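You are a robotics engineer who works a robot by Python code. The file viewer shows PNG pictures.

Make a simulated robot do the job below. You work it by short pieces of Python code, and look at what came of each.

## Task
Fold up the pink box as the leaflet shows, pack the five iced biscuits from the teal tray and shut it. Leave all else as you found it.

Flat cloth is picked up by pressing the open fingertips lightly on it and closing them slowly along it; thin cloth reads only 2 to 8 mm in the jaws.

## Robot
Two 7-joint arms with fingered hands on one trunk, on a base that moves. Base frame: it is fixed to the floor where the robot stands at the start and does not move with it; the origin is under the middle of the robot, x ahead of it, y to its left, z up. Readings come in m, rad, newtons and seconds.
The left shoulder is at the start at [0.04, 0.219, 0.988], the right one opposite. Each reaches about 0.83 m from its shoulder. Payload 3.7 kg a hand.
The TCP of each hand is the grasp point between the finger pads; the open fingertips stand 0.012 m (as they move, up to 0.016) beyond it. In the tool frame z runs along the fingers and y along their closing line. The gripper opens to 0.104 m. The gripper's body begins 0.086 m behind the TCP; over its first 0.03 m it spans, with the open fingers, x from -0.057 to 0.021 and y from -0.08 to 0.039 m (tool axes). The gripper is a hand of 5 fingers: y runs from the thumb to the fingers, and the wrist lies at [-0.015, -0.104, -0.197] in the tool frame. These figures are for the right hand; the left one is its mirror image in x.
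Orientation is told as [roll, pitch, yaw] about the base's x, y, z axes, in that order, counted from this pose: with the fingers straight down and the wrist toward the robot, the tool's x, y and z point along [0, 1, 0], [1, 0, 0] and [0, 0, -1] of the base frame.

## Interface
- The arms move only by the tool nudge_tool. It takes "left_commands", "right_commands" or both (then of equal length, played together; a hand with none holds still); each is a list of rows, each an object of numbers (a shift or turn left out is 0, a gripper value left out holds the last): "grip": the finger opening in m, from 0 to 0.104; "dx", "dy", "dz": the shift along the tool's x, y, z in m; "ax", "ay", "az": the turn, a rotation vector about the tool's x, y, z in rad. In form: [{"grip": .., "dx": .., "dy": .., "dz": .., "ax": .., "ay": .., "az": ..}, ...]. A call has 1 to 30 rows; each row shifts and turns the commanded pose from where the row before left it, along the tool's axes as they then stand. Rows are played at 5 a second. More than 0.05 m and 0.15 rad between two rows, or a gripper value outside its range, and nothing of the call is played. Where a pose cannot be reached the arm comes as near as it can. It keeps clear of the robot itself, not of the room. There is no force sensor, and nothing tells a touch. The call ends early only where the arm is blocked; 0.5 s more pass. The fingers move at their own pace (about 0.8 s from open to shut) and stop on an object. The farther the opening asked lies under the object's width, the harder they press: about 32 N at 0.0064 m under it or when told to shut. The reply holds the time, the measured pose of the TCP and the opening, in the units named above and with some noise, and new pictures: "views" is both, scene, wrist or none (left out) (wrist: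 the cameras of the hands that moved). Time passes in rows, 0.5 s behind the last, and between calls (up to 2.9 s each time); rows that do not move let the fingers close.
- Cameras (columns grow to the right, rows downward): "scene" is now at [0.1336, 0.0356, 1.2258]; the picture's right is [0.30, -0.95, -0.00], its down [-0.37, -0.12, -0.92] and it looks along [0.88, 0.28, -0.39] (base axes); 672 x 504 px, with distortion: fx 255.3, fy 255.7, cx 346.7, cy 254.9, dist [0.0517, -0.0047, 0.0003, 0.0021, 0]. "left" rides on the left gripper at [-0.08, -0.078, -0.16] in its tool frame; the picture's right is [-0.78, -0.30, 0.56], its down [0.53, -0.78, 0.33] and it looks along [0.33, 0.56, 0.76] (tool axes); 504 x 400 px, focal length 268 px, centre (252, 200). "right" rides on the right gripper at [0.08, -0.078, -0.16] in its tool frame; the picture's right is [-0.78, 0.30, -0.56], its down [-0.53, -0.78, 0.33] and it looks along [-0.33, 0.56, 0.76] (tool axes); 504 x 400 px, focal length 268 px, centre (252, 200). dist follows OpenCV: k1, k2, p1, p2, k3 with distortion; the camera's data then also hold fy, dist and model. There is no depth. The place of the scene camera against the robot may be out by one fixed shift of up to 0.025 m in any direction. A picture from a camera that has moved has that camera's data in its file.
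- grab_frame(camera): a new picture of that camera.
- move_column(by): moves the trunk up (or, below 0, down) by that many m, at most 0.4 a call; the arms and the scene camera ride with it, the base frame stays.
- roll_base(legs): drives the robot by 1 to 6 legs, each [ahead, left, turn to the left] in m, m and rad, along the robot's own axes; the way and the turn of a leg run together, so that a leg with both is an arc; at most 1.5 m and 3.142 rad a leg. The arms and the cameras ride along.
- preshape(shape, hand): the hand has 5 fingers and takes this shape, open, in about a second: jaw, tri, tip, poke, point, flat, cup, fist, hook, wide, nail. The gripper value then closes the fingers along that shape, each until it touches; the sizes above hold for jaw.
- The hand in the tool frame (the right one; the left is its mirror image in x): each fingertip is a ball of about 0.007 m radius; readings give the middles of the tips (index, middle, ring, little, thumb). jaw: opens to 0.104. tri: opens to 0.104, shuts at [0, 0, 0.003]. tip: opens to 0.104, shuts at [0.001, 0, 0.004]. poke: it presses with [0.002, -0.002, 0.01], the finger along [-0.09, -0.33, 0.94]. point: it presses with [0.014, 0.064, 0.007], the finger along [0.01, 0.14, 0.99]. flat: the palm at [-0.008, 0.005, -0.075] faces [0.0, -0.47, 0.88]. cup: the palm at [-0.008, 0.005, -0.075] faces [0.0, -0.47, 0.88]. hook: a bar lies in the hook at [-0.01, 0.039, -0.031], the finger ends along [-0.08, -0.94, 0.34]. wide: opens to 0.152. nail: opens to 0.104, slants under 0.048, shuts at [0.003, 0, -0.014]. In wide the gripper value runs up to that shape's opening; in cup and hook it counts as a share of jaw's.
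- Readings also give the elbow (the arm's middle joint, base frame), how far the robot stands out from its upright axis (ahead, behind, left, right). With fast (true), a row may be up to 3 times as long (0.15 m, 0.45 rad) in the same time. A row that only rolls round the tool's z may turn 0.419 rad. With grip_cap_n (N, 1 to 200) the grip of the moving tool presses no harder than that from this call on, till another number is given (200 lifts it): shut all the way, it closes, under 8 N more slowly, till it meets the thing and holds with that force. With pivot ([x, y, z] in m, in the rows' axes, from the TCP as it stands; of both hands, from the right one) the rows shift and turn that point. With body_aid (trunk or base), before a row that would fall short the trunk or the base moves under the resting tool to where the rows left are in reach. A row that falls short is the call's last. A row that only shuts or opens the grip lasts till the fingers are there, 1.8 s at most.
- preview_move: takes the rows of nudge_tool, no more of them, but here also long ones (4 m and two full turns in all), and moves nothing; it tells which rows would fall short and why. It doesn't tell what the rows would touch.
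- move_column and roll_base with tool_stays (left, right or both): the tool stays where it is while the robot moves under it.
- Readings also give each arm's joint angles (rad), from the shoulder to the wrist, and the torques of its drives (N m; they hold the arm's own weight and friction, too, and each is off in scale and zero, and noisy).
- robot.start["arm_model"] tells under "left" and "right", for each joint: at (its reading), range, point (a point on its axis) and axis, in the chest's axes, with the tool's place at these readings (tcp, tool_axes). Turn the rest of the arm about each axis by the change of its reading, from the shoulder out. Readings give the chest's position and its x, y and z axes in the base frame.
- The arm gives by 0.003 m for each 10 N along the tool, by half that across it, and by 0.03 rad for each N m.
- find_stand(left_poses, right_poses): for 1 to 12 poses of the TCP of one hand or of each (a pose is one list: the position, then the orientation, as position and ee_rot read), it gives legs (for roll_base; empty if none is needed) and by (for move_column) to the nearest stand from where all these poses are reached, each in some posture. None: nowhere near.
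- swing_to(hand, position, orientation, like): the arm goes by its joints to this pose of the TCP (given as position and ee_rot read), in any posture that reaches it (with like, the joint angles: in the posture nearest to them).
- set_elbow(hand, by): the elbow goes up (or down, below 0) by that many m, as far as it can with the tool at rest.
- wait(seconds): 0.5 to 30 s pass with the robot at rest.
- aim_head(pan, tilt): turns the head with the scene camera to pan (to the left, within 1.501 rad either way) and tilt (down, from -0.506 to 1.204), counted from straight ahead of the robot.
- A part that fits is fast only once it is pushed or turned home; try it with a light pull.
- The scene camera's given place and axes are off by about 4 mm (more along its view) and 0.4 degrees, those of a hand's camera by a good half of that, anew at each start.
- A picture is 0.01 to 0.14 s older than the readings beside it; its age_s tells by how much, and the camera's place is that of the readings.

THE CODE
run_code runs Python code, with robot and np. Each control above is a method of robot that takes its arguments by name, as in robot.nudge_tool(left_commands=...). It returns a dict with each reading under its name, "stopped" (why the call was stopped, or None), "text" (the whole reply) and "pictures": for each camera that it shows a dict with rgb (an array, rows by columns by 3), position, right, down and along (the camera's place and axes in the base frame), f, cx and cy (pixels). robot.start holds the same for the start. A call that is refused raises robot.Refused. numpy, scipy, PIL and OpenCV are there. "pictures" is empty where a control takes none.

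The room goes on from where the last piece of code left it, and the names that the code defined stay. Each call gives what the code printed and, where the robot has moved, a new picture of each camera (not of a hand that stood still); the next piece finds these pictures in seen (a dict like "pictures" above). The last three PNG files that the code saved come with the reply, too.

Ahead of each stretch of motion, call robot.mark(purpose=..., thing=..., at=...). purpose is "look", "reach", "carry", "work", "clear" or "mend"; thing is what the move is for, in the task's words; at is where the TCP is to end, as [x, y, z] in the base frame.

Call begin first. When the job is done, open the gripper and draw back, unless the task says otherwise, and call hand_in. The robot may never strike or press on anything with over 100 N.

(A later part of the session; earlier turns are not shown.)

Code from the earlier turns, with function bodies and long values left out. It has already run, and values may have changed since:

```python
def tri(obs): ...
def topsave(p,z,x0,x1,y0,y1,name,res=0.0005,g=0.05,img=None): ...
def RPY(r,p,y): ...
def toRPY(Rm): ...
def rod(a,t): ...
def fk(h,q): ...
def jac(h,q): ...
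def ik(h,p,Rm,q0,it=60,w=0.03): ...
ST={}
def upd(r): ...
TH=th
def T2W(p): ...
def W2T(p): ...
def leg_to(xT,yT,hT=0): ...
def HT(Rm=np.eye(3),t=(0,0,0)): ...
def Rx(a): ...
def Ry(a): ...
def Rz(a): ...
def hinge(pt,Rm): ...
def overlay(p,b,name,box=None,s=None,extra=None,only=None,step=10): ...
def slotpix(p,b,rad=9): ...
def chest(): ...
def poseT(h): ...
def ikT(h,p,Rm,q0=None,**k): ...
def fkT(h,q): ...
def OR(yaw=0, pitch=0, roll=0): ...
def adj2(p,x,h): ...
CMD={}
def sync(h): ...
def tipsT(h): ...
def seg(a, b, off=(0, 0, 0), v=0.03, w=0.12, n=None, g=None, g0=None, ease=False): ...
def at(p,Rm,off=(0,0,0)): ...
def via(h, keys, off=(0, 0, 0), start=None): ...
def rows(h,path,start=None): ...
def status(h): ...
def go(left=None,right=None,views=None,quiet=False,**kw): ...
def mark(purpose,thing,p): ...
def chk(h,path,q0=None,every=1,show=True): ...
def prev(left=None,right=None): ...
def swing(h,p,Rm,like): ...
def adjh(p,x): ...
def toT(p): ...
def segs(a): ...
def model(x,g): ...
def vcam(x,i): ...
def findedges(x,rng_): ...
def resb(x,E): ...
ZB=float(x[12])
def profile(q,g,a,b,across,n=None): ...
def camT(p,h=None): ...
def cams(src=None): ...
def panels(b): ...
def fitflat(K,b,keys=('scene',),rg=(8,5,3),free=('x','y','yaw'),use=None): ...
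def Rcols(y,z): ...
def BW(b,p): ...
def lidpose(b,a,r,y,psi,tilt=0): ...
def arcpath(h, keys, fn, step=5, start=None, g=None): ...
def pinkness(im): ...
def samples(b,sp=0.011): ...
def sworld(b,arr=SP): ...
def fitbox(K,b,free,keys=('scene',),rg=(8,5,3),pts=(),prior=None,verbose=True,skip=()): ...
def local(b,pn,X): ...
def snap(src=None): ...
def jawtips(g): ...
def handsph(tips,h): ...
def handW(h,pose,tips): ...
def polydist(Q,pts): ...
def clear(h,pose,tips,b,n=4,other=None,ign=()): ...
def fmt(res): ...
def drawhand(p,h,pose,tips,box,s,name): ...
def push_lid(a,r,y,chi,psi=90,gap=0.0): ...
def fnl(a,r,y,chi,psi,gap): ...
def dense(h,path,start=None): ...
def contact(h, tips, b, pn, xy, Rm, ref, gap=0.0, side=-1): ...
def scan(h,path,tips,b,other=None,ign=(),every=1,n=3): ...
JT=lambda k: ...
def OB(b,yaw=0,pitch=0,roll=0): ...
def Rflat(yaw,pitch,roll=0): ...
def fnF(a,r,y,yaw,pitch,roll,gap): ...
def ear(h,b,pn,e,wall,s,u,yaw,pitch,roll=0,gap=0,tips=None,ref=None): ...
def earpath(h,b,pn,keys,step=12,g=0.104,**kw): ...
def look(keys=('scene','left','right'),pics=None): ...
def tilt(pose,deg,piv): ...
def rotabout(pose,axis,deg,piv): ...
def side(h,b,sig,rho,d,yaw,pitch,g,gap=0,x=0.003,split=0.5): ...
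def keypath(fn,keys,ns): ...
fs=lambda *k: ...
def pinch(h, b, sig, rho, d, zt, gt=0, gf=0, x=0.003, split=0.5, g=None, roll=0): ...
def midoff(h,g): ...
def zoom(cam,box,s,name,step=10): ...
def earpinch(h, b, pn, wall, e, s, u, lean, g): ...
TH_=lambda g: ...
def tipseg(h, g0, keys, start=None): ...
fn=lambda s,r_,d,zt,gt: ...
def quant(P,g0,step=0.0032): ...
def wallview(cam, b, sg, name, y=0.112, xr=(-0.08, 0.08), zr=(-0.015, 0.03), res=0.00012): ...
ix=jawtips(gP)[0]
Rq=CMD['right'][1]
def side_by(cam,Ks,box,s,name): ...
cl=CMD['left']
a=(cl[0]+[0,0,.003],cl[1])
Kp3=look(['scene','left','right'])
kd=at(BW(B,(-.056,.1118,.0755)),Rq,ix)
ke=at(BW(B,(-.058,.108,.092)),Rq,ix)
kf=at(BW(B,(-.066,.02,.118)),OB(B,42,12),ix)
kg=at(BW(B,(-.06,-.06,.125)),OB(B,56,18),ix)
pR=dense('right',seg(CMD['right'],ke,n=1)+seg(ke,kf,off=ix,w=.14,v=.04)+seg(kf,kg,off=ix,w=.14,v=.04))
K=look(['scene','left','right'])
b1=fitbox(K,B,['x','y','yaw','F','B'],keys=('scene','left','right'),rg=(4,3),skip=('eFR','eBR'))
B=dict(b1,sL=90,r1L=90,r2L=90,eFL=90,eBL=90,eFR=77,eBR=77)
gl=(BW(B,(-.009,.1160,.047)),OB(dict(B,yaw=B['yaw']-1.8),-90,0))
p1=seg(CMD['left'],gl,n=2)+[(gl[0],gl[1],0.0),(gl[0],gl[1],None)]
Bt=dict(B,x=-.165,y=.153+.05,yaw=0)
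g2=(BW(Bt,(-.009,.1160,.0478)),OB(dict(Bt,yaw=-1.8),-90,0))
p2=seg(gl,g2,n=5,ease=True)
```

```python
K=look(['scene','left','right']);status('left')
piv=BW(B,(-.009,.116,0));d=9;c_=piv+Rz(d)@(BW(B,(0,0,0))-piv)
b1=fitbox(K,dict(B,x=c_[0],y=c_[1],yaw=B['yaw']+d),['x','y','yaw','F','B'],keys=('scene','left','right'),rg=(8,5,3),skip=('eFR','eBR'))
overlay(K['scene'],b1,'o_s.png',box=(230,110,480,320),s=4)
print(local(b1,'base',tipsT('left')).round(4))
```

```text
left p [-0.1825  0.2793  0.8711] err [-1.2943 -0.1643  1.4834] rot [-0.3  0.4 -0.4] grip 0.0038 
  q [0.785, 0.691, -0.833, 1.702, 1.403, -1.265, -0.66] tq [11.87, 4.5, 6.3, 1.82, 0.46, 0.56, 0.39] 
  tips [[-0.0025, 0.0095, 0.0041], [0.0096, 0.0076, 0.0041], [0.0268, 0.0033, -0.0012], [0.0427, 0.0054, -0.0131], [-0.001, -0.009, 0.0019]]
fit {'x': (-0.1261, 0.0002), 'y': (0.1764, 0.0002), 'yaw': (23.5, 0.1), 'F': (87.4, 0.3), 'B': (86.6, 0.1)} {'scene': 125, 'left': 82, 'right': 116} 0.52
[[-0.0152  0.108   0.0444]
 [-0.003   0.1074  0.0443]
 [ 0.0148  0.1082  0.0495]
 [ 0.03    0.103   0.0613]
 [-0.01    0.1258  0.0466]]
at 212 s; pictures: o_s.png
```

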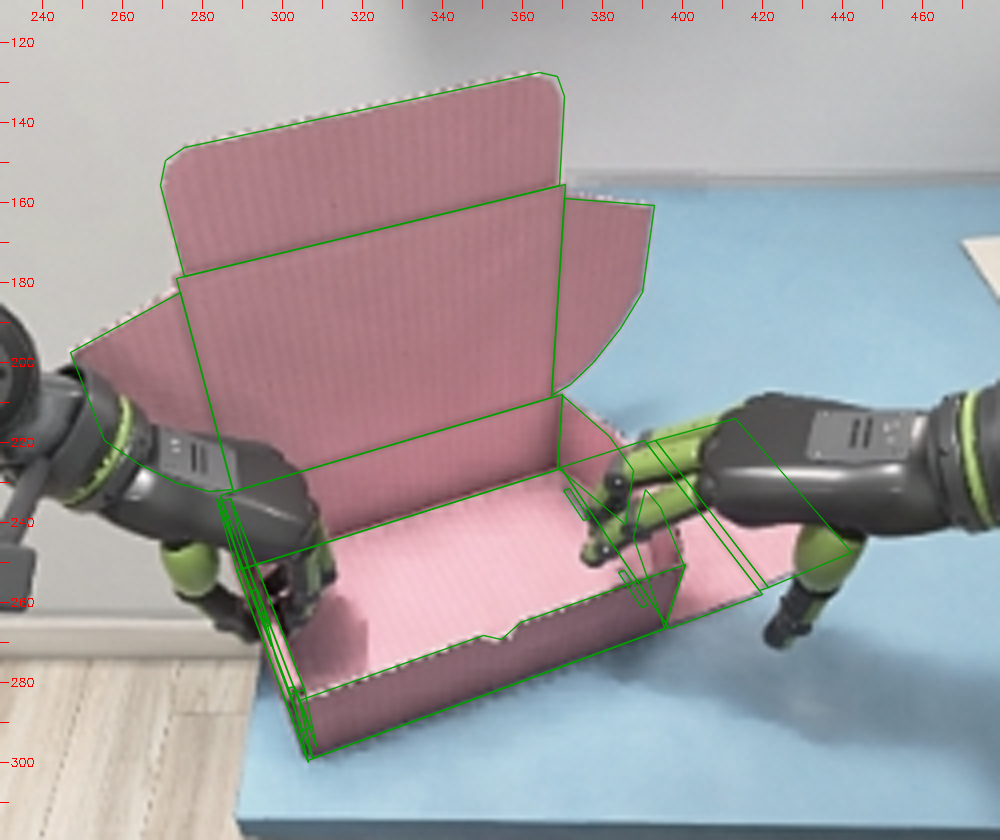

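```python
B=dict(b1)
def boxT(b): return HT(Rz(b['yaw'])@Ry(b['pitch'])@Rx(b['roll']),(b['x'],b['y'],b['z']))
def carry(pose,b0,b1):
    D=boxT(b1)@np.linalg.inv(boxT(b0));return (D[:3,:3]@pose[0]+D[:3,3],D[:3,:3]@pose[1])
def tilted(b,t):
    # box tipped by t deg about its left bottom edge
    e=np.array([0,.1215,-.0015]);c=BW(b,e)-Rz(b['yaw'])@Rx(-t)@e
    return dict(b,x=c[0],y=c[1],z=c[2],roll=-t)
Bt=dict(B,x=-.16,y=.170,yaw=-4)
def rs(t,sig,rho,d,yaw,pit,g,gap,x=-.005):
    return side('right',tilted(Bt,t),sig,rho,d,yaw,pit,g,gap,x=x)
keys=[(20,-3,0,.045,62,52,.06,.012),(20,0,0,.045,62,52,.06,0),(10,28,0,.043,70,42,.06,0),(0,55,0,.041,82,30,.06,0),(0,88,0,.042,90,10,.06,0),(0,89,25,.045,90,14,.06,0),(0,89,50,.046,90,25,.06,0)]
P,Bs=keypath(rs,keys,(1,2,2,2,2,2))
for p,bb in zip(P,Bs):
    s,lab=handW('right',p,jawtips(p[2]));print(local(Bt,'base',p[0]).round(3),'low %.3f'%((s[:,2]-s[:,3]).min()-ZB),fmt(clear('right',p,jawtips(p[2]),bb,3)))
wait_=(P[0][0]+Rz(-4)@[0,-.05,.02],P[0][1],.06)
pR=dense('right',seg(CMD['right'],wait_,n=8,g=.06,g0=.09))
q=chk('right',pR,every=2);q=chk('right',P,q0=q)
```

```text
[[-0.027 -0.254  0.043]] low 0.004 tip4/table 6  f1/iR 10  f0/iR 16
[[-0.027 -0.248  0.065]] low 0.026 f1/iR 0  f0/iR 1  f2/iR 12
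[[-0.027 -0.253  0.07 ]] low 0.033 f1/iR 0  f0/iR 1  f2/iR 11
[[-0.026 -0.252  0.072]] low 0.037 f1/iR 0  f0/iR 3  f2/iR 11
[[-0.023 -0.248  0.07 ]] low 0.039 f1/iR 0  f0/iR 4  f2/iR 9
[[-0.021 -0.24   0.067]] low 0.038 f1/iR 0  f0/iR 6  f2/iR 8
[[-0.018 -0.212  0.097]] low 0.074 f1/iR 0  f0/iR 6  f2/iR 6
[[-0.016 -0.177  0.115]] low 0.099 f1/iR 0  f2/iR 3  f0/iR 6
[[-0.016 -0.159  0.117]] low 0.099 f1/iR 0  tip1/iR 1  tip0/iR 1
[[-0.016 -0.146  0.116]] low 0.097 tip1/iR 0  tip0/iR 0  tip2/iR 2
[[-0.016 -0.135  0.109]] low 0.087 tip1/iR 0  tip0/iR 0  tip2/iR 3
[[-0.016 -0.124  0.1  ]] low 0.075 tip1/iR 0  tip0/iR 1  tip2/iR 4
0 [-0.201  0.024  0.928] [ 1.33  1.11 -1.66  1.93  2.12 -0.42 -0.9 ] err 0.000 0.00 mg 0.58 [-0.45 -0.34  1.15]
2 [-0.203 -0.02   0.916] [ 0.77  1.21 -1.12  1.88  2.37 -0.49 -1.31] err 0.000 0.00 mg 0.49 [-0.51 -0.36  1.1 ]
4 [-0.205 -0.064  0.904] [ 0.14  1.09 -0.42  1.77  2.41 -0.7  -1.51] err 0.000 0.00 mg 0.46 [-0.56 -0.34  1.04]
6 [-0.207 -0.109  0.892] [-0.06  0.78  0.05  1.61  2.24 -1.04 -1.53] err 0.000 0.00 mg 0.62 [-0.6  -0.29  0.96]
7 [-0.208 -0.131  0.886] [-0.06  0.65  0.19  1.52  2.2  -1.19 -1.55] err 0.000 0.00 mg 0.66 [-0.6  -0.26  0.94]
0 [-0.205 -0.081  0.866] [-0.05  0.52  0.16  1.57  2.06 -1.14 -1.53] err 0.000 0.00 mg 0.80 [-0.6  -0.23  0.91]
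1 [-0.204 -0.076  0.888] [-0.05  0.51  0.2   1.65  2.01 -1.15 -1.44] err 0.000 0.00 mg 0.85 [-0.6  -0.22  0.91]
2 [-0.204 -0.08   0.893] [ 0.01  0.56  0.17  1.64  1.95 -1.21 -1.36] err 0.000 0.00 mg 0.80 [-0.58 -0.24  0.92]
3 [-0.203 -0.08   0.894] [ 0.07  0.61  0.12  1.63  1.91 -1.26 -1.3 ] err 0.000 0.00 mg 0.75 [-0.56 -0.25  0.93]
4 [-0.201 -0.076  0.893] [ 0.18  0.66  0.02  1.59  1.87 -1.33 -1.27] err 0.000 0.00 mg 0.67 [-0.54 -0.26  0.95]
5 [-0.197 -0.068  0.89 ] [ 0.3   0.7  -0.11  1.56  1.83 -1.39 -1.25] err 0.000 0.00 mg 0.61 [-0.51 -0.27  0.96]
6 [-0.193 -0.04   0.919] [ 0.49  0.74 -0.3   1.66  1.72 -1.41 -1.05] err 0.000 0.00 mg 0.60 [-0.47 -0.28  0.99]
7 [-0.188 -0.005  0.938] [ 0.71  0.72 -0.53  1.69  1.62 -1.45 -0.88] err 0.000 0.00 mg 0.55 [-0.43 -0.27  1.01]
8 [-0.187  0.012  0.94 ] [ 0.73  0.71 -0.57  1.7   1.64 -1.4  -0.87] err 0.000 0.00 mg 0.61 [-0.43 -0.26  1.01]
9 [-0.186  0.025  0.938] [ 0.73  0.7  -0.59  1.69  1.66 -1.35 -0.88] err 0.000 0.00 mg 0.65 [-0.42 -0.26  1.01]
10 [-0.185  0.037  0.932] [ 0.68  0.69 -0.57  1.67  1.72 -1.29 -0.95] err 0.000 0.00 mg 0.72 [-0.43 -0.26  1.  ]
11 [-0.185  0.047  0.923] [ 0.62  0.66 -0.54  1.64  1.77 -1.24 -1.03] err 0.000 0.00 mg 0.76 [-0.44 -0.25  0.99]
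at 212 s; pictures: none, as the robot has not moved
```

```python
wait_=(P[0][0]+Rz(-4)@[0,-.045,.055],P[0][1],.06)
pR=dense('right',seg(CMD['right'],wait_,n=8,g=.06,g0=.09))
g2=carry(CMD['left'],B,Bt);g2=(g2[0]+[0,0,0.0],g2[1])
pL=seg(CMD['left'],g2,n=8,ease=True)
mark('carry','pink box',g2[0])
r=go(left=pL,right=pR)
K=look(['scene','left','right'])
b1=fitbox(K,Bt,['x','y','yaw','F','B'],keys=('scene','left','right'),rg=(10,6,3),skip=('eFR','eBR'))
overlay(K['scene'],b1,'o_s.png',box=(230,110,480,320),s=4)
print(local(b1,'base',tipsT('left')).round(4))
```

```text
t 214.6 chest z 1.1871
left p [-0.1623  0.287   0.8721] err [-0.8351  0.2069  2.4834] rot [-0.1  0.5  0.2] grip 0.0011 
  q [0.932, 0.552, -0.876, 1.367, 1.593, -1.527, -1.225] tq [13.81, 3.91, 5.42, 2.27, 0.69, 0.07, 0.39] 
  tips [[-0.0049, 0.01, 0.004], [0.0098, 0.0057, 0.0033], [0.0271, 0.0011, -0.0011], [0.0417, 0.0027, -0.0133], [-0.0029, -0.0087, 0.0021]]
right p [-0.2075 -0.1254  0.9185] err [ 0.1821  0.5824 -2.3614] rot [-0.1  0.   0.1] grip 0.0646 
  q [-0.054, 1.131, -0.272, 1.627, 2.882, -0.866, -1.92] tq [7.55, 10.52, 8.03, 3.36, 0.87, -0.22, -0.27] 
  tips [[0.0059, 0.0369, 0.0042], [-0.0107, 0.0364, 0.0037], [-0.0274, 0.0381, 0.0], [-0.0436, 0.0381, -0.0119], [0.0, -0.0402, 0.0045]]
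fit {'x': (-0.1476, 0.0002), 'y': (0.1694, 0.0002), 'yaw': (2.8, 0.1), 'F': (87.0, 0.3), 'B': (86.7, 0.1)} {'scene': 159, 'left': 85, 'right': 167} 0.52
[[-0.0167  0.1101  0.0456]
 [-0.0014  0.1098  0.0461]
 [ 0.0165  0.1089  0.0504]
 [ 0.0301  0.103   0.0625]
 [-0.0091  0.1274  0.0474]]
at 215 s; pictures: scene, right, left, o_s.png
```

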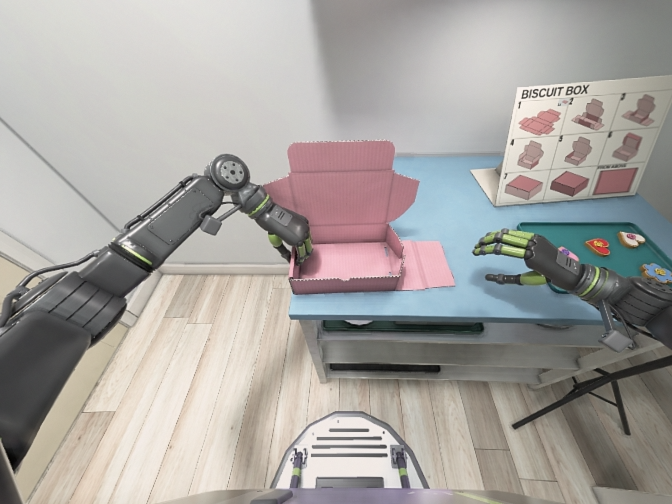

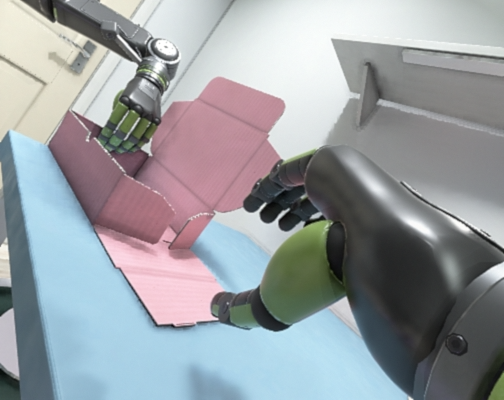

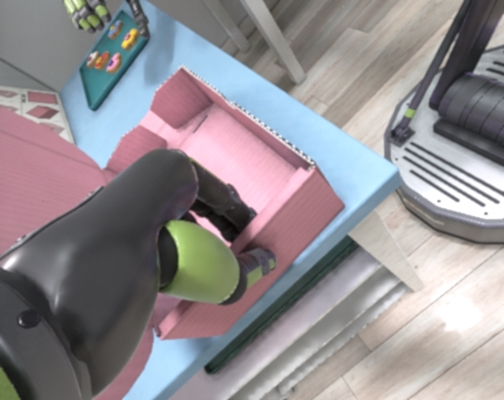

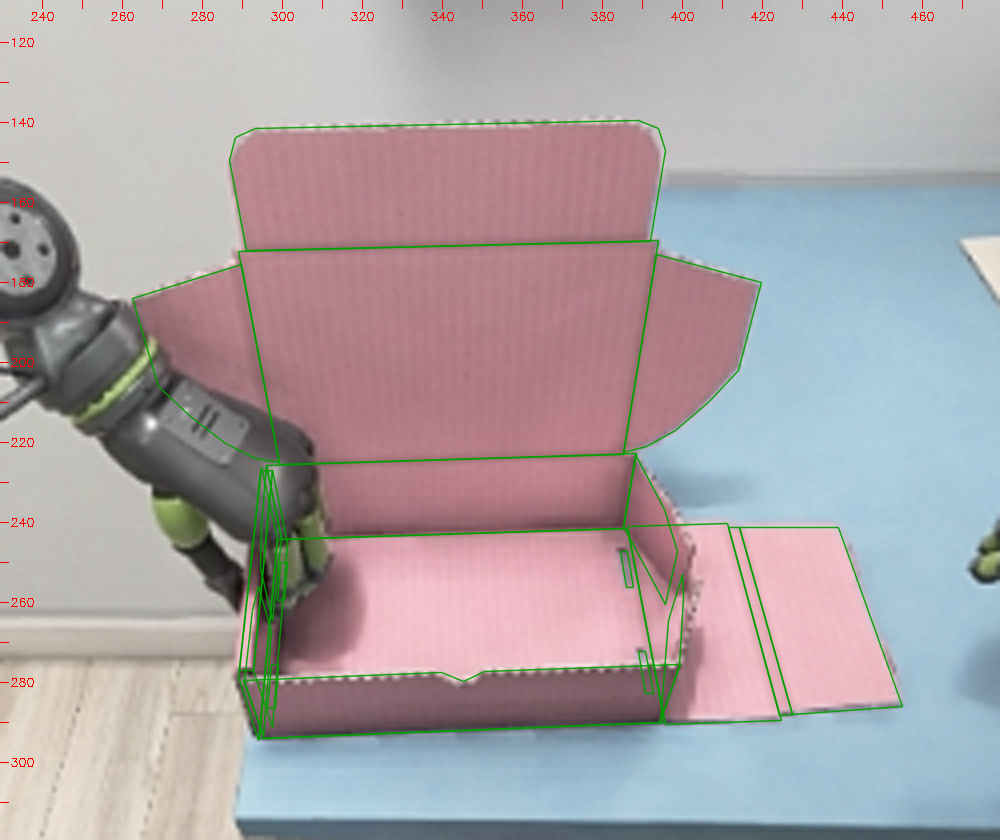

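```python
B=dict(b1)
zoom('right',(130,150,240,270),9,'o_r.png',step=5);zoom('left',(100,50,230,180),8,'o_l.png',step=5)
print(fmt(clear('left',poseT('left'),jawtips(.004),B,12,ign=(('.*','.L|e.L|base'),))))
print(fmt(clear('left',poseT('left'),jawtips(.004),B,3,ign=(('.*','[sri]L|e.L|base|table|B'),))))
```

```text
palm/lid 34  tip1/table 40  f3/lid 43  tip3/B 45  tip3/lid 46  f3/B 46  f0/F 49  wrist/lid 54  tip0/F 54  tip2/B 58  palm/tuck 60  f2/B 61
wrist/dL 24  palm/dL 26  palm/lid 34
at 215 s; pictures: o_r.png, o_l.png
```

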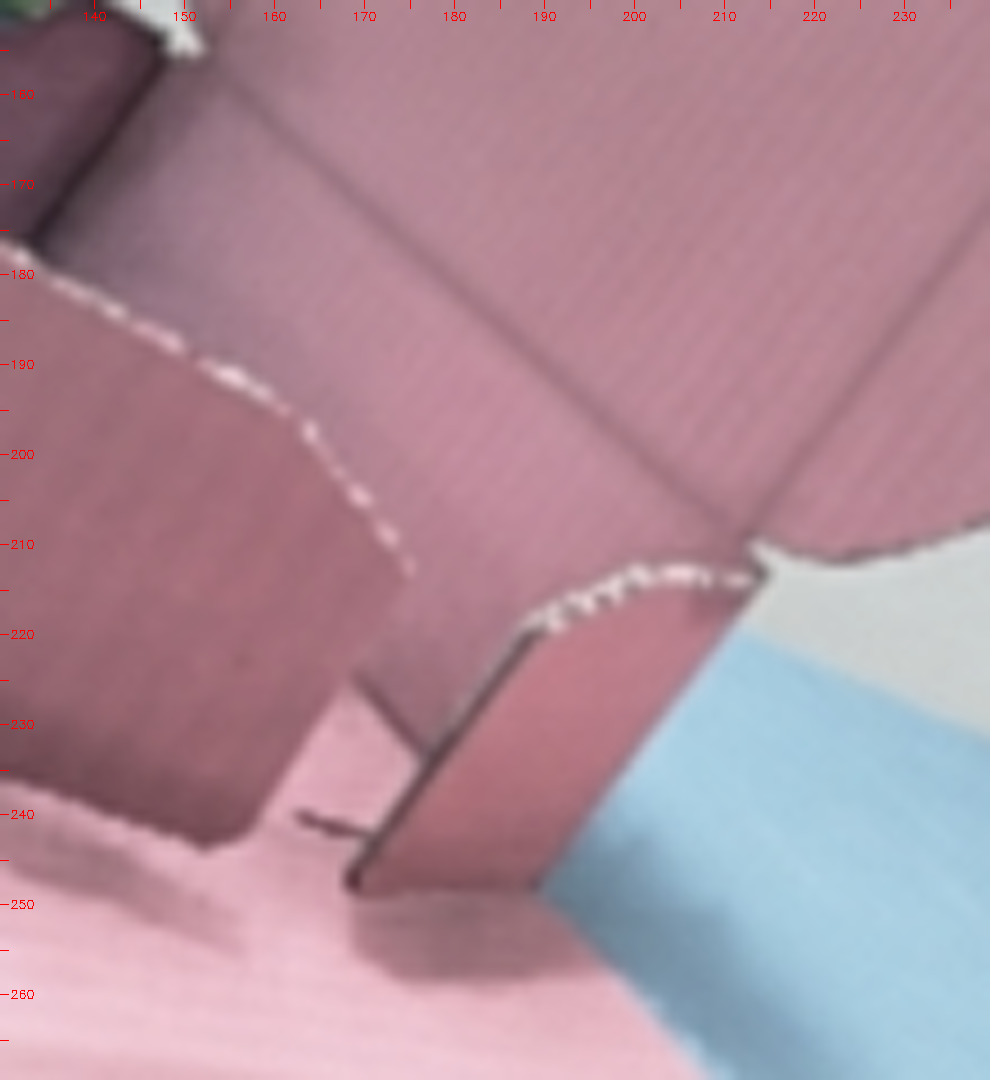

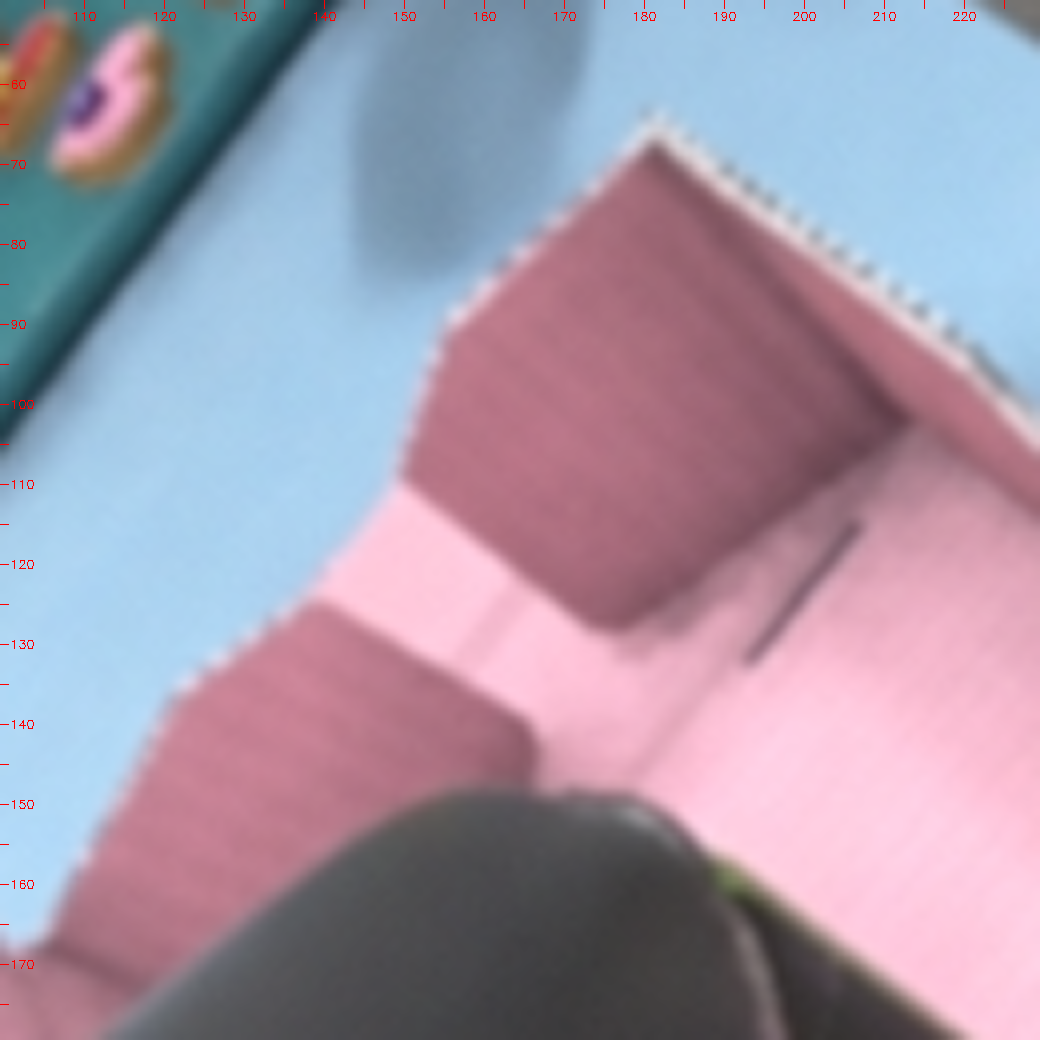

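```python
for nm,(ur,ul) in dict(Ftop=((175.3,213),(149.3,109.5)),Fsh=((163,195.5),(155.3,90.5)),Flow=((155.5,245),(175,130)),Btop=((189,219),(139,124)),Blow=((167.5,249),(168,141.5))).items():
    X=tri([(K['right'],ur),(K['left'],ul)]);X=X[0] if isinstance(X,tuple) else X
    print(nm,local(B,'base',X).round(4))
pts=[('right','eFR',(-.128,-.1895),(175.3,213)),('left','eFR',(-.128,-.1895),(149.3,109.5)),('right','eBR',(.128,-.1895),(189,219)),('left','eBR',(.128,-.1895),(139,124))]
b1=fitbox(K,dict(B,eFR=72,eBR=70),['eFR','eBR'],keys=('scene','left','right'),rg=(3,),pts=pts)
```

```text
Ftop [[-0.012  -0.1461  0.0533]]
Fsh [[-0.0366 -0.1389  0.065 ]]
Flow [[-0.0092 -0.1469  0.0068]]
Btop [[ 0.012  -0.147   0.0525]]
Blow [[ 0.011  -0.1471  0.0047]]
fit {'eFR': (67.6, 0.9), 'eBR': (68.3, 0.5)} {'scene': 163, 'left': 97, 'right': 173} 0.58
at 215 s; pictures: none, as the robot has not moved
```

```python
B=dict(b1)
print(W2T([*ST['robot x, y, heading'][:2],0]),ST['robot x, y, heading'][2]-TH)
s,lab=handW('right',poseT('right'),jawtips(.06));print('lowest',(s[:,2]-s[:,3]).min()-ZB)
Kold=K;pL0=poseT('left')
lg=leg_to(-.64,-.015,0);print(lg)
mark('carry','pink box',pL0[0]+[0,-.168,0])
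r=upd(robot.roll_base(legs=[lg]));print(r['stopped'],ST['robot x, y, heading'],W2T([*ST['robot x, y, heading'][:2],0]))
for h in('left','right'):
    sync(h);status(h)
K=look(['scene','left','right'])
```

```text
[-0.6451  0.1545  0.    ] 0.006638223054590997
lowest 0.05700249978304328
[0.004515309968598444, -0.1695585225095151, -0.006638223054590997]
None [0.1515, -0.0457, 0.242] [-0.6422 -0.0149  0.    ]
left p [-0.1556  0.1134  0.8723] err [0. 0. 0.] rot [0. 0. 0.] grip 0.0009 
  q [0.932, 0.552, -0.876, 1.367, 1.592, -1.527, -1.225] tq [13.58, 4.06, 5.81, 2.57, 0.83, 0.11, 0.34] 
  tips [[-0.0055, 0.0095, 0.0038], [0.0098, 0.0057, 0.0033], [0.0271, 0.0024, -0.0013], [0.0417, 0.0027, -0.0133], [-0.0015, -0.0099, 0.003]]
right p [-0.2043 -0.2985  0.9175] err [0. 0. 0.] rot [0. 0. 0.] grip 0.0599 
  q [-0.056, 1.133, -0.271, 1.627, 2.882, -0.866, -1.92] tq [6.31, 9.86, 8.19, 3.55, 0.92, -0.19, -0.3] 
  tips [[0.0059, 0.0369, 0.0042], [-0.0107, 0.0364, 0.0037], [-0.0274, 0.0381, 0.0], [-0.0436, 0.0381, -0.0119], [-0.0006, -0.0382, 0.0029]]
at 217 s; pictures: scene, right, left
```

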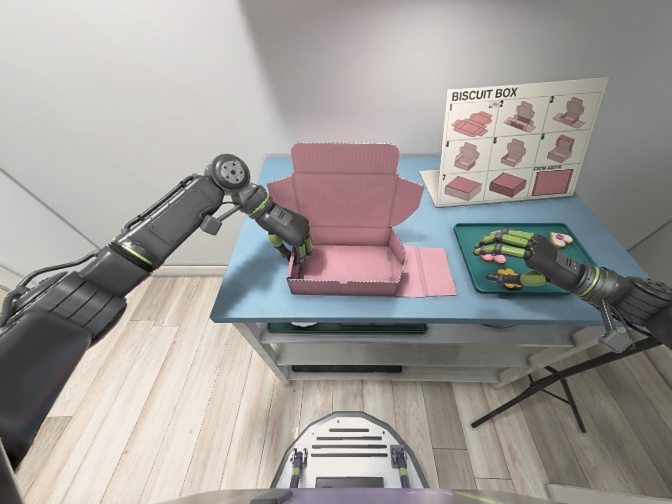

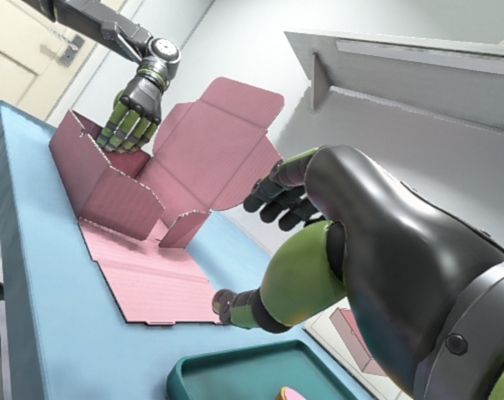

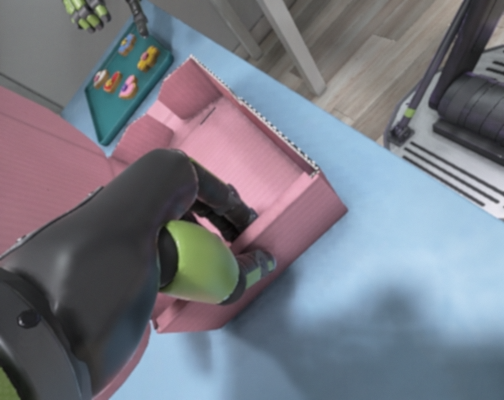

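```python
b1=fitbox(K,dict(B,x=-.152,y=-.004,yaw=-2),['x','y','yaw','F','B'],keys=('scene','left','right'),rg=(10,6,3),skip=('eFR','eBR'))
b1=fitbox(K,b1,['x','y','yaw','F','B','eFR','eBR','z'],keys=('scene','left','right'),rg=(3,))
overlay(K['scene'],b1,'o_s.png',box=(250,130,480,320),s=4)
topsave(K['scene'],ZB-.0015,-.32,.10,-.75,.33,'o_t.png',res=.001)
topsave(Kold['scene'],ZB-.0015,-.32,.10,-.75,.33,'o_t0.png',res=.001)
```

```text
fit {'x': (-0.1493, 0.0002), 'y': (-0.0038, 0.0002), 'yaw': (-1.6, 0.1), 'F': (86.1, 0.3), 'B': (86.5, 0.1)} {'scene': 149, 'left': 71, 'right': 170} 0.61
fit {'x': (-0.1489, 0.0002), 'y': (-0.0038, 0.0002), 'yaw': (-1.5, 0.1), 'F': (85.7, 0.3), 'B': (86.6, 0.1), 'eFR': (75.2, 5.2), 'eBR': (68.3, 1.2), 'z': (0.8221, 0.0002)} {'scene': 156, 'left': 76, 'right': 177} 0.59
at 217 s; pictures: o_s.png, o_t.png, o_t0.png
```

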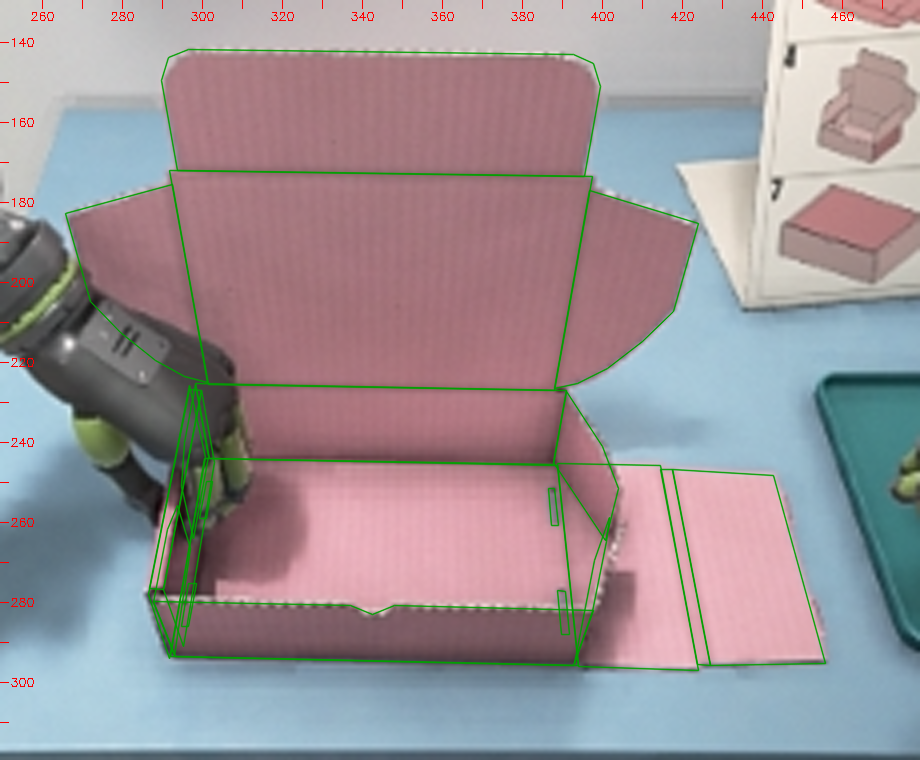

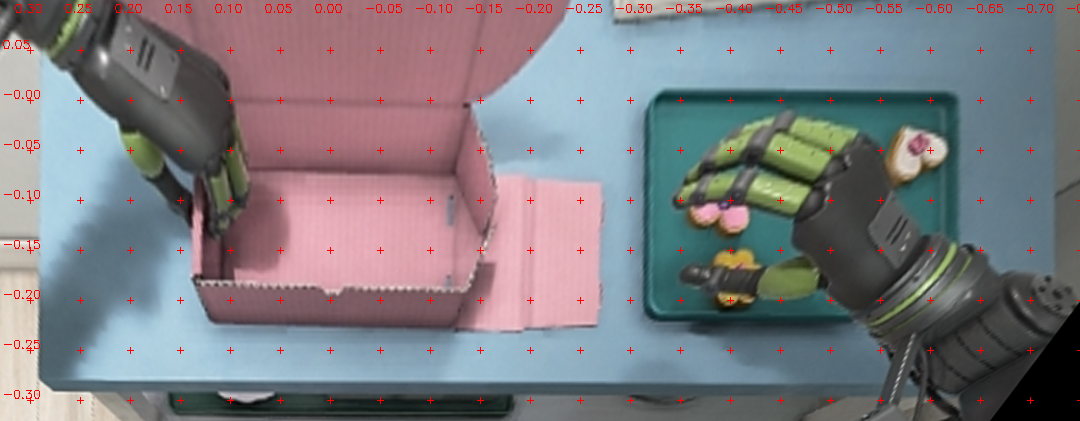

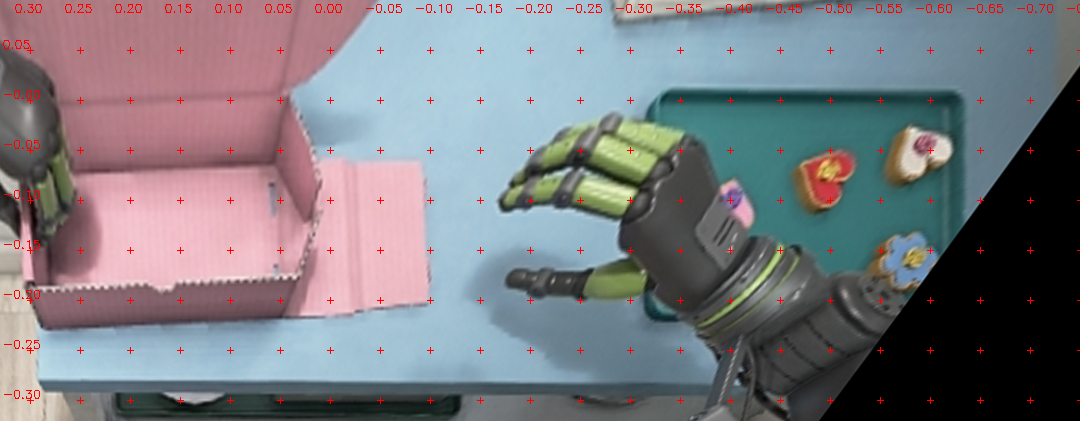

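```python
B=dict(b1,z=ZB,eFR=68,eBR=68,F=87)
def trayclear(h,pose,tips,top=.028):
    s,lab=handW(h,pose,tips);lo=np.array([-.222,-.63,ZB-.01]);hi=np.array([.012,-.313,ZB+top])
    d=np.linalg.norm(np.maximum(np.maximum(lo-s[:,:3],s[:,:3]-hi),0),axis=1)-s[:,3];return d.min()
c=CMD['left'];Re=OB(B,-90,12)
k1=(c[0]+[0,0,.025],Rz(4)@c[1],.035);k2=(BW(B,(-.012,.095,.10)),OB(B,-98,2),.04);k3=(BW(B,(-.022,-.10,.102)),OB(B,-90,10),.052)
k4=(BW(B,(-.022,-.128,.072)),Re,.052);k5=(BW(B,(-.022,-.128,.031)),Re,.052);k6=(BW(B,(-.022,-.1165,.031)),Re,.0)
pL=dense('left',[(c[0],c[1],.035),k1,k2]+seg(k2,k3,v=.04,g=.052,g0=.04)+[k4]+seg(k4,k5,n=2))
RH=handW('right',poseT('right'),jawtips(.06));gg=0
for i,k in enumerate(pL):
    gg=k[2] if k[2] is not None else gg;print(i,round(gg,3),fmt(clear('left',k,jawtips(gg),B,3,RH)))
q=chk('left',pL,every=3)
bb=dict(B,eFR=90,eBR=92)
print(fmt(clear('left',k6,jawtips(0),dict(bb,sR=50),8)))
kt=carry(k6,bb,tilted(bb,20));chk('left',[k6,kt],q0=q)
```

```text
0 0.035 tip0/iL 9  tip4/sL 13  f0/iL 13
1 0.035 tip0/iL 10  tip0/rL 11  tip1/iL 13
2 0.04 tip4/rL 19  tip4/sL 19  tip4/iL 21
3 0.042 tip4/iL 30  tip4/rL 30  thumb/rL 35
4 0.045 wrist/tuck 41  palm/lid 43  palm/tuck 46
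5 0.047 wrist/tuck 38  palm/lid 45  f3/lid 48
6 0.05 wrist/tuck 43  palm/lid 47  tip0/eFR 49
7 0.052 tip0/eFR 32  tip1/eFR 37  f0/eFR 43
8 0.052 tip1/eFR 18  tip0/eFR 18  tip2/eBR 22
9 0.052 tip1/eFR 9  tip2/eBR 10  tip0/eFR 13
10 0.052 tip3/eBR 7  f3/eBR 7  tip1/eFR 9
0 [-0.156  0.113  0.872] [ 0.96  0.56 -0.93  1.35  1.63 -1.5  -1.24] err 0.000 0.00 mg 0.51 [-0.36  0.36  1.04]
3 [-0.161  0.053  0.923] [ 1.06  0.55 -1.01  1.49  1.68 -1.35 -0.95] err 0.000 0.00 mg 0.65 [-0.35  0.35  1.06]
6 [-0.171 -0.064  0.924] [ 1.07  0.35 -1.09  1.48  1.56 -1.16 -0.72] err 0.000 0.00 mg 0.75 [-0.33  0.29  1.05]
9 [-0.174 -0.131  0.874] [ 0.99  0.2  -1.14  1.34  1.49 -1.01 -0.75] err 0.000 0.00 mg 0.60 [-0.33  0.25  1.02]
10 [-0.174 -0.131  0.854] [ 0.96  0.19 -1.15  1.31  1.49 -0.98 -0.79] err 0.000 0.00 mg 0.59 [-0.34  0.24  1.01]
tip0/eFR -1  tip1/eFR -1  tip4/eFR 0  tip3/eBR 0  tip2/eBR 1  f0/eFR 2  f3/eBR 2  tip2/eFR 5
0 [-0.174 -0.12   0.854] [ 0.95  0.22 -1.14  1.33  1.5  -0.99 -0.8 ] err 0.000 0.00 mg 0.62 [-0.34  0.25  1.01]
1 [-0.173 -0.094  0.933] [ 0.84  0.35 -0.91  1.47  1.78 -0.97 -1.01] err 0.000 0.00 mg 0.76 [-0.36  0.3   1.  ]
at 217 s; pictures: none, as the robot has not moved
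```

```python
mark('reach','right ears of the pink box',k5[0])
r=go(left=pL)
K=look(['scene','left','right'])
b1=fitbox(K,B,['x','y','yaw','F','B'],keys=('scene','left','right'),rg=(5,3),skip=('eFR','eBR'))
zoom('scene',(270,200,460,310),6,'o_s.png');zoom('right',(40,90,250,280),5,'o_r.png')
print(local(b1,'base',tipsT('left')).round(4))
```

```text
t 220.0 chest z 1.1882
left p [-0.1765 -0.1304  0.8524] err [-2.0766  0.8115 -1.2166] rot [-0.  -0.2  0.1] grip 0.0513 
  q [0.855, 0.143, -0.981, 1.326, 1.344, -1.101, -0.805] tq [13.29, -0.84, 4.81, 3.63, 0.53, 0.62, 0.35] 
  tips [[-0.0066, 0.0329, 0.0036], [0.011, 0.0335, 0.0035], [0.0268, 0.0334, -0.0002], [0.0415, 0.0346, -0.012], [0.0006, -0.0343, 0.003]]
fit {'x': (-0.1503, 0.0002), 'y': (-0.0039, 0.0002), 'yaw': (-1.4, 0.1), 'F': (88.6, 0.9), 'B': (86.5, 0.1)} {'scene': 127, 'left': 36, 'right': 174} 0.5
[[-0.0298 -0.1599  0.0331]
 [-0.0122 -0.1605  0.0334]
 [ 0.0036 -0.1597  0.037 ]
 [ 0.0183 -0.1584  0.0489]
 [-0.0225 -0.0941  0.0197]]
at 220 s; pictures: scene, left, o_s.png, o_r.png
```

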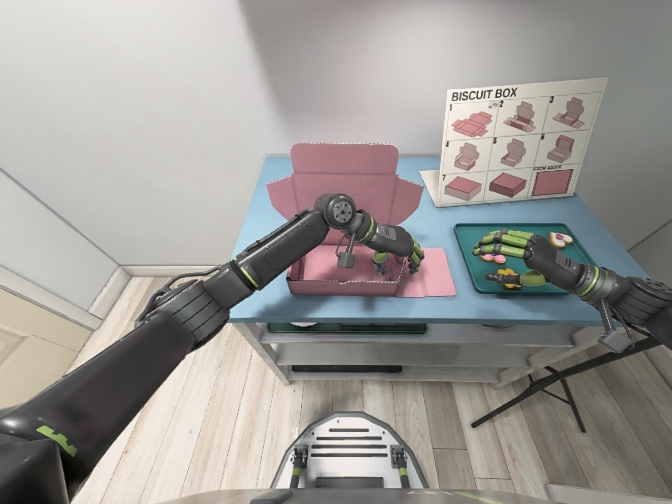

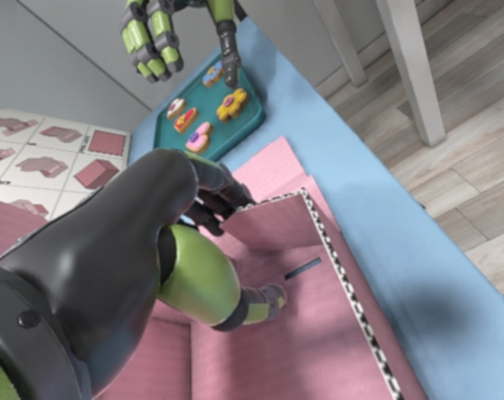

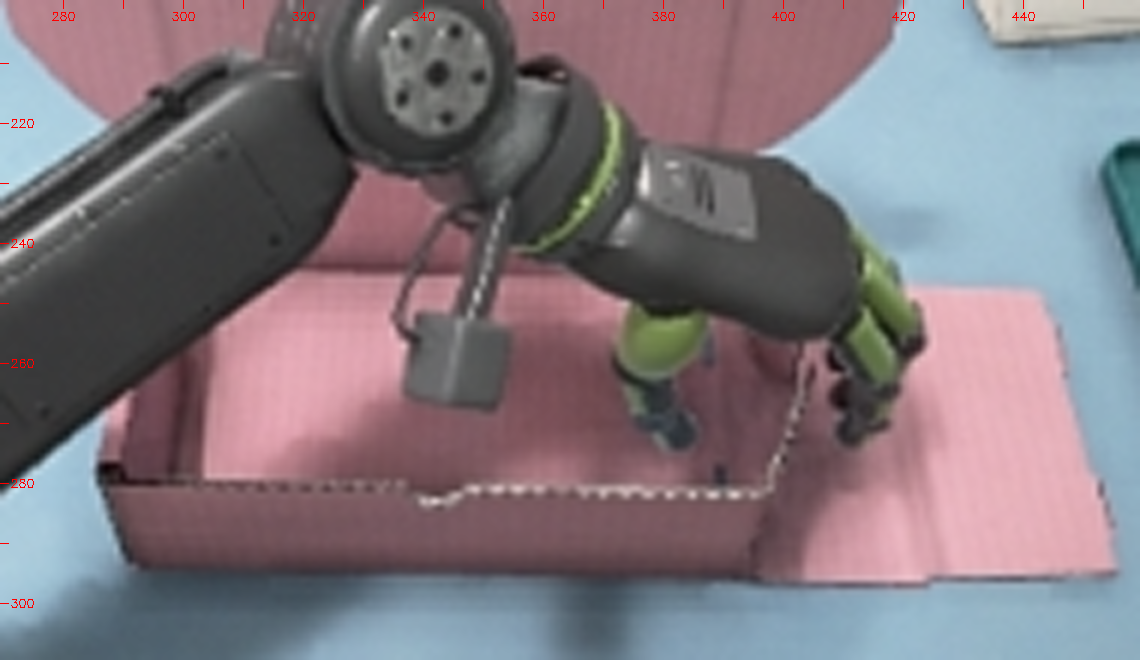

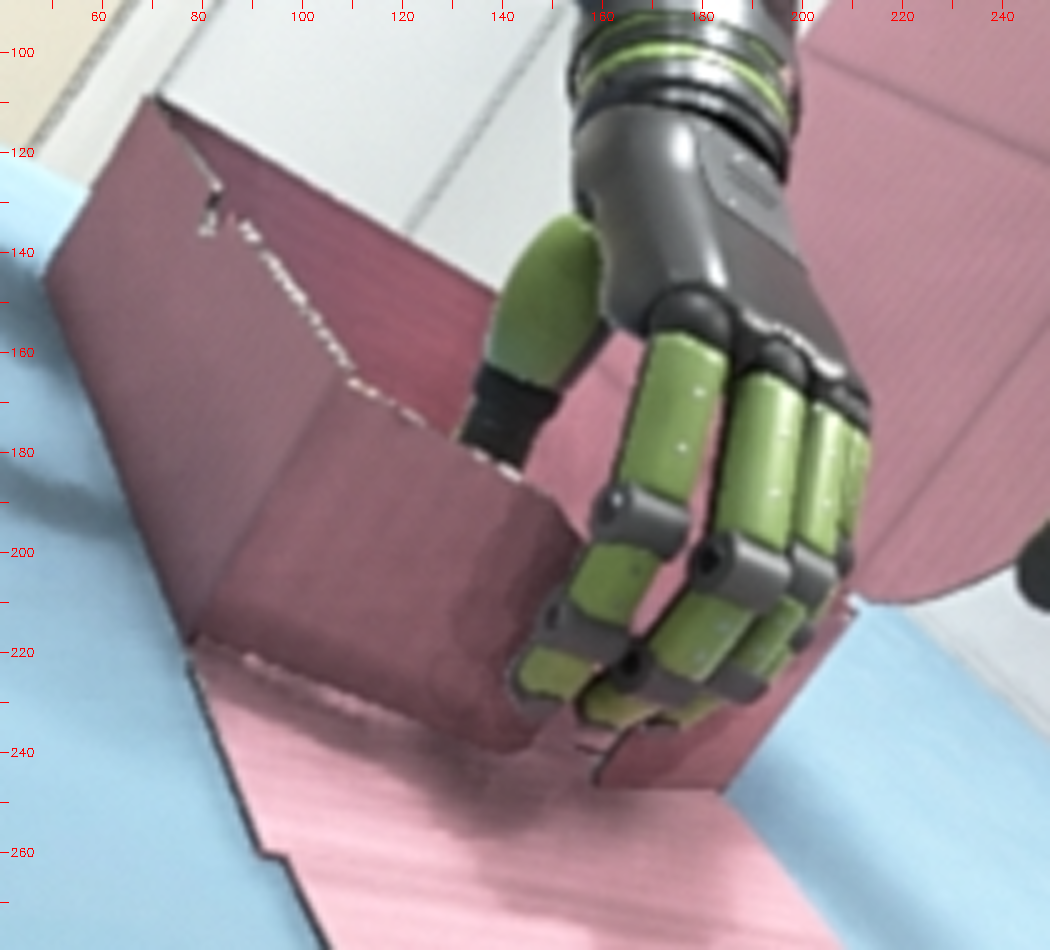

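```python
B=dict(b1,F=87)
k6=(BW(B,(-.0205,-.1160,.031)),Re)
path=seg(CMD['left'],k6,n=3,g=0.006,g0=.052)+[(k6[0],k6[1],0.0),(k6[0],k6[1],None)]
mark('work','right ears of the pink box',k6[0])
r=go(left=path,grip_cap_n=15)
K=look(['scene','left','right'])
b1=fitbox(K,dict(B,eFR=90,eBR=92),['x','y','yaw','B'],keys=('scene','left','right'),rg=(5,3),skip=('eFR','eBR'))
overlay(K['right'],b1,'o_r.png',box=(40,90,250,340),s=4);overlay(K['left'],b1,'o_l.png',box=(170,130,380,330),s=5)
print(local(b1,'base',tipsT('left')).round(4))
```

```text
t 222.2 chest z 1.1882
left p [-0.1754 -0.1186  0.8533] err [-1.8435  0.8488 -0.3166] rot [-0.  -0.2  0.1] grip 0.0 
  q [0.848, 0.169, -0.97, 1.344, 1.354, -1.11, -0.817] tq [13.99, -0.86, 5.12, 3.7, 0.67, 0.54, 0.41] 
  tips [[-0.008, 0.0037, 0.0047], [0.0105, 0.0065, 0.0048], [0.0269, 0.0006, -0.0002], [0.0438, 0.0026, -0.0124], [0.0002, -0.0081, 0.003]]
fit {'x': (-0.1497, 0.0002), 'y': (0.0002, 0.0002), 'yaw': (-1.7, 0.1), 'B': (86.6, 0.1)} {'scene': 136, 'left': 39, 'right': 174} 0.49
[[-0.0301 -0.1241  0.0268]
 [-0.0116 -0.1268  0.0274]
 [ 0.0047 -0.1199  0.0311]
 [ 0.0216 -0.1192  0.0435]
 [-0.022  -0.1121  0.0261]]
at 222 s; pictures: scene, left, o_r.png, o_l.png
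```

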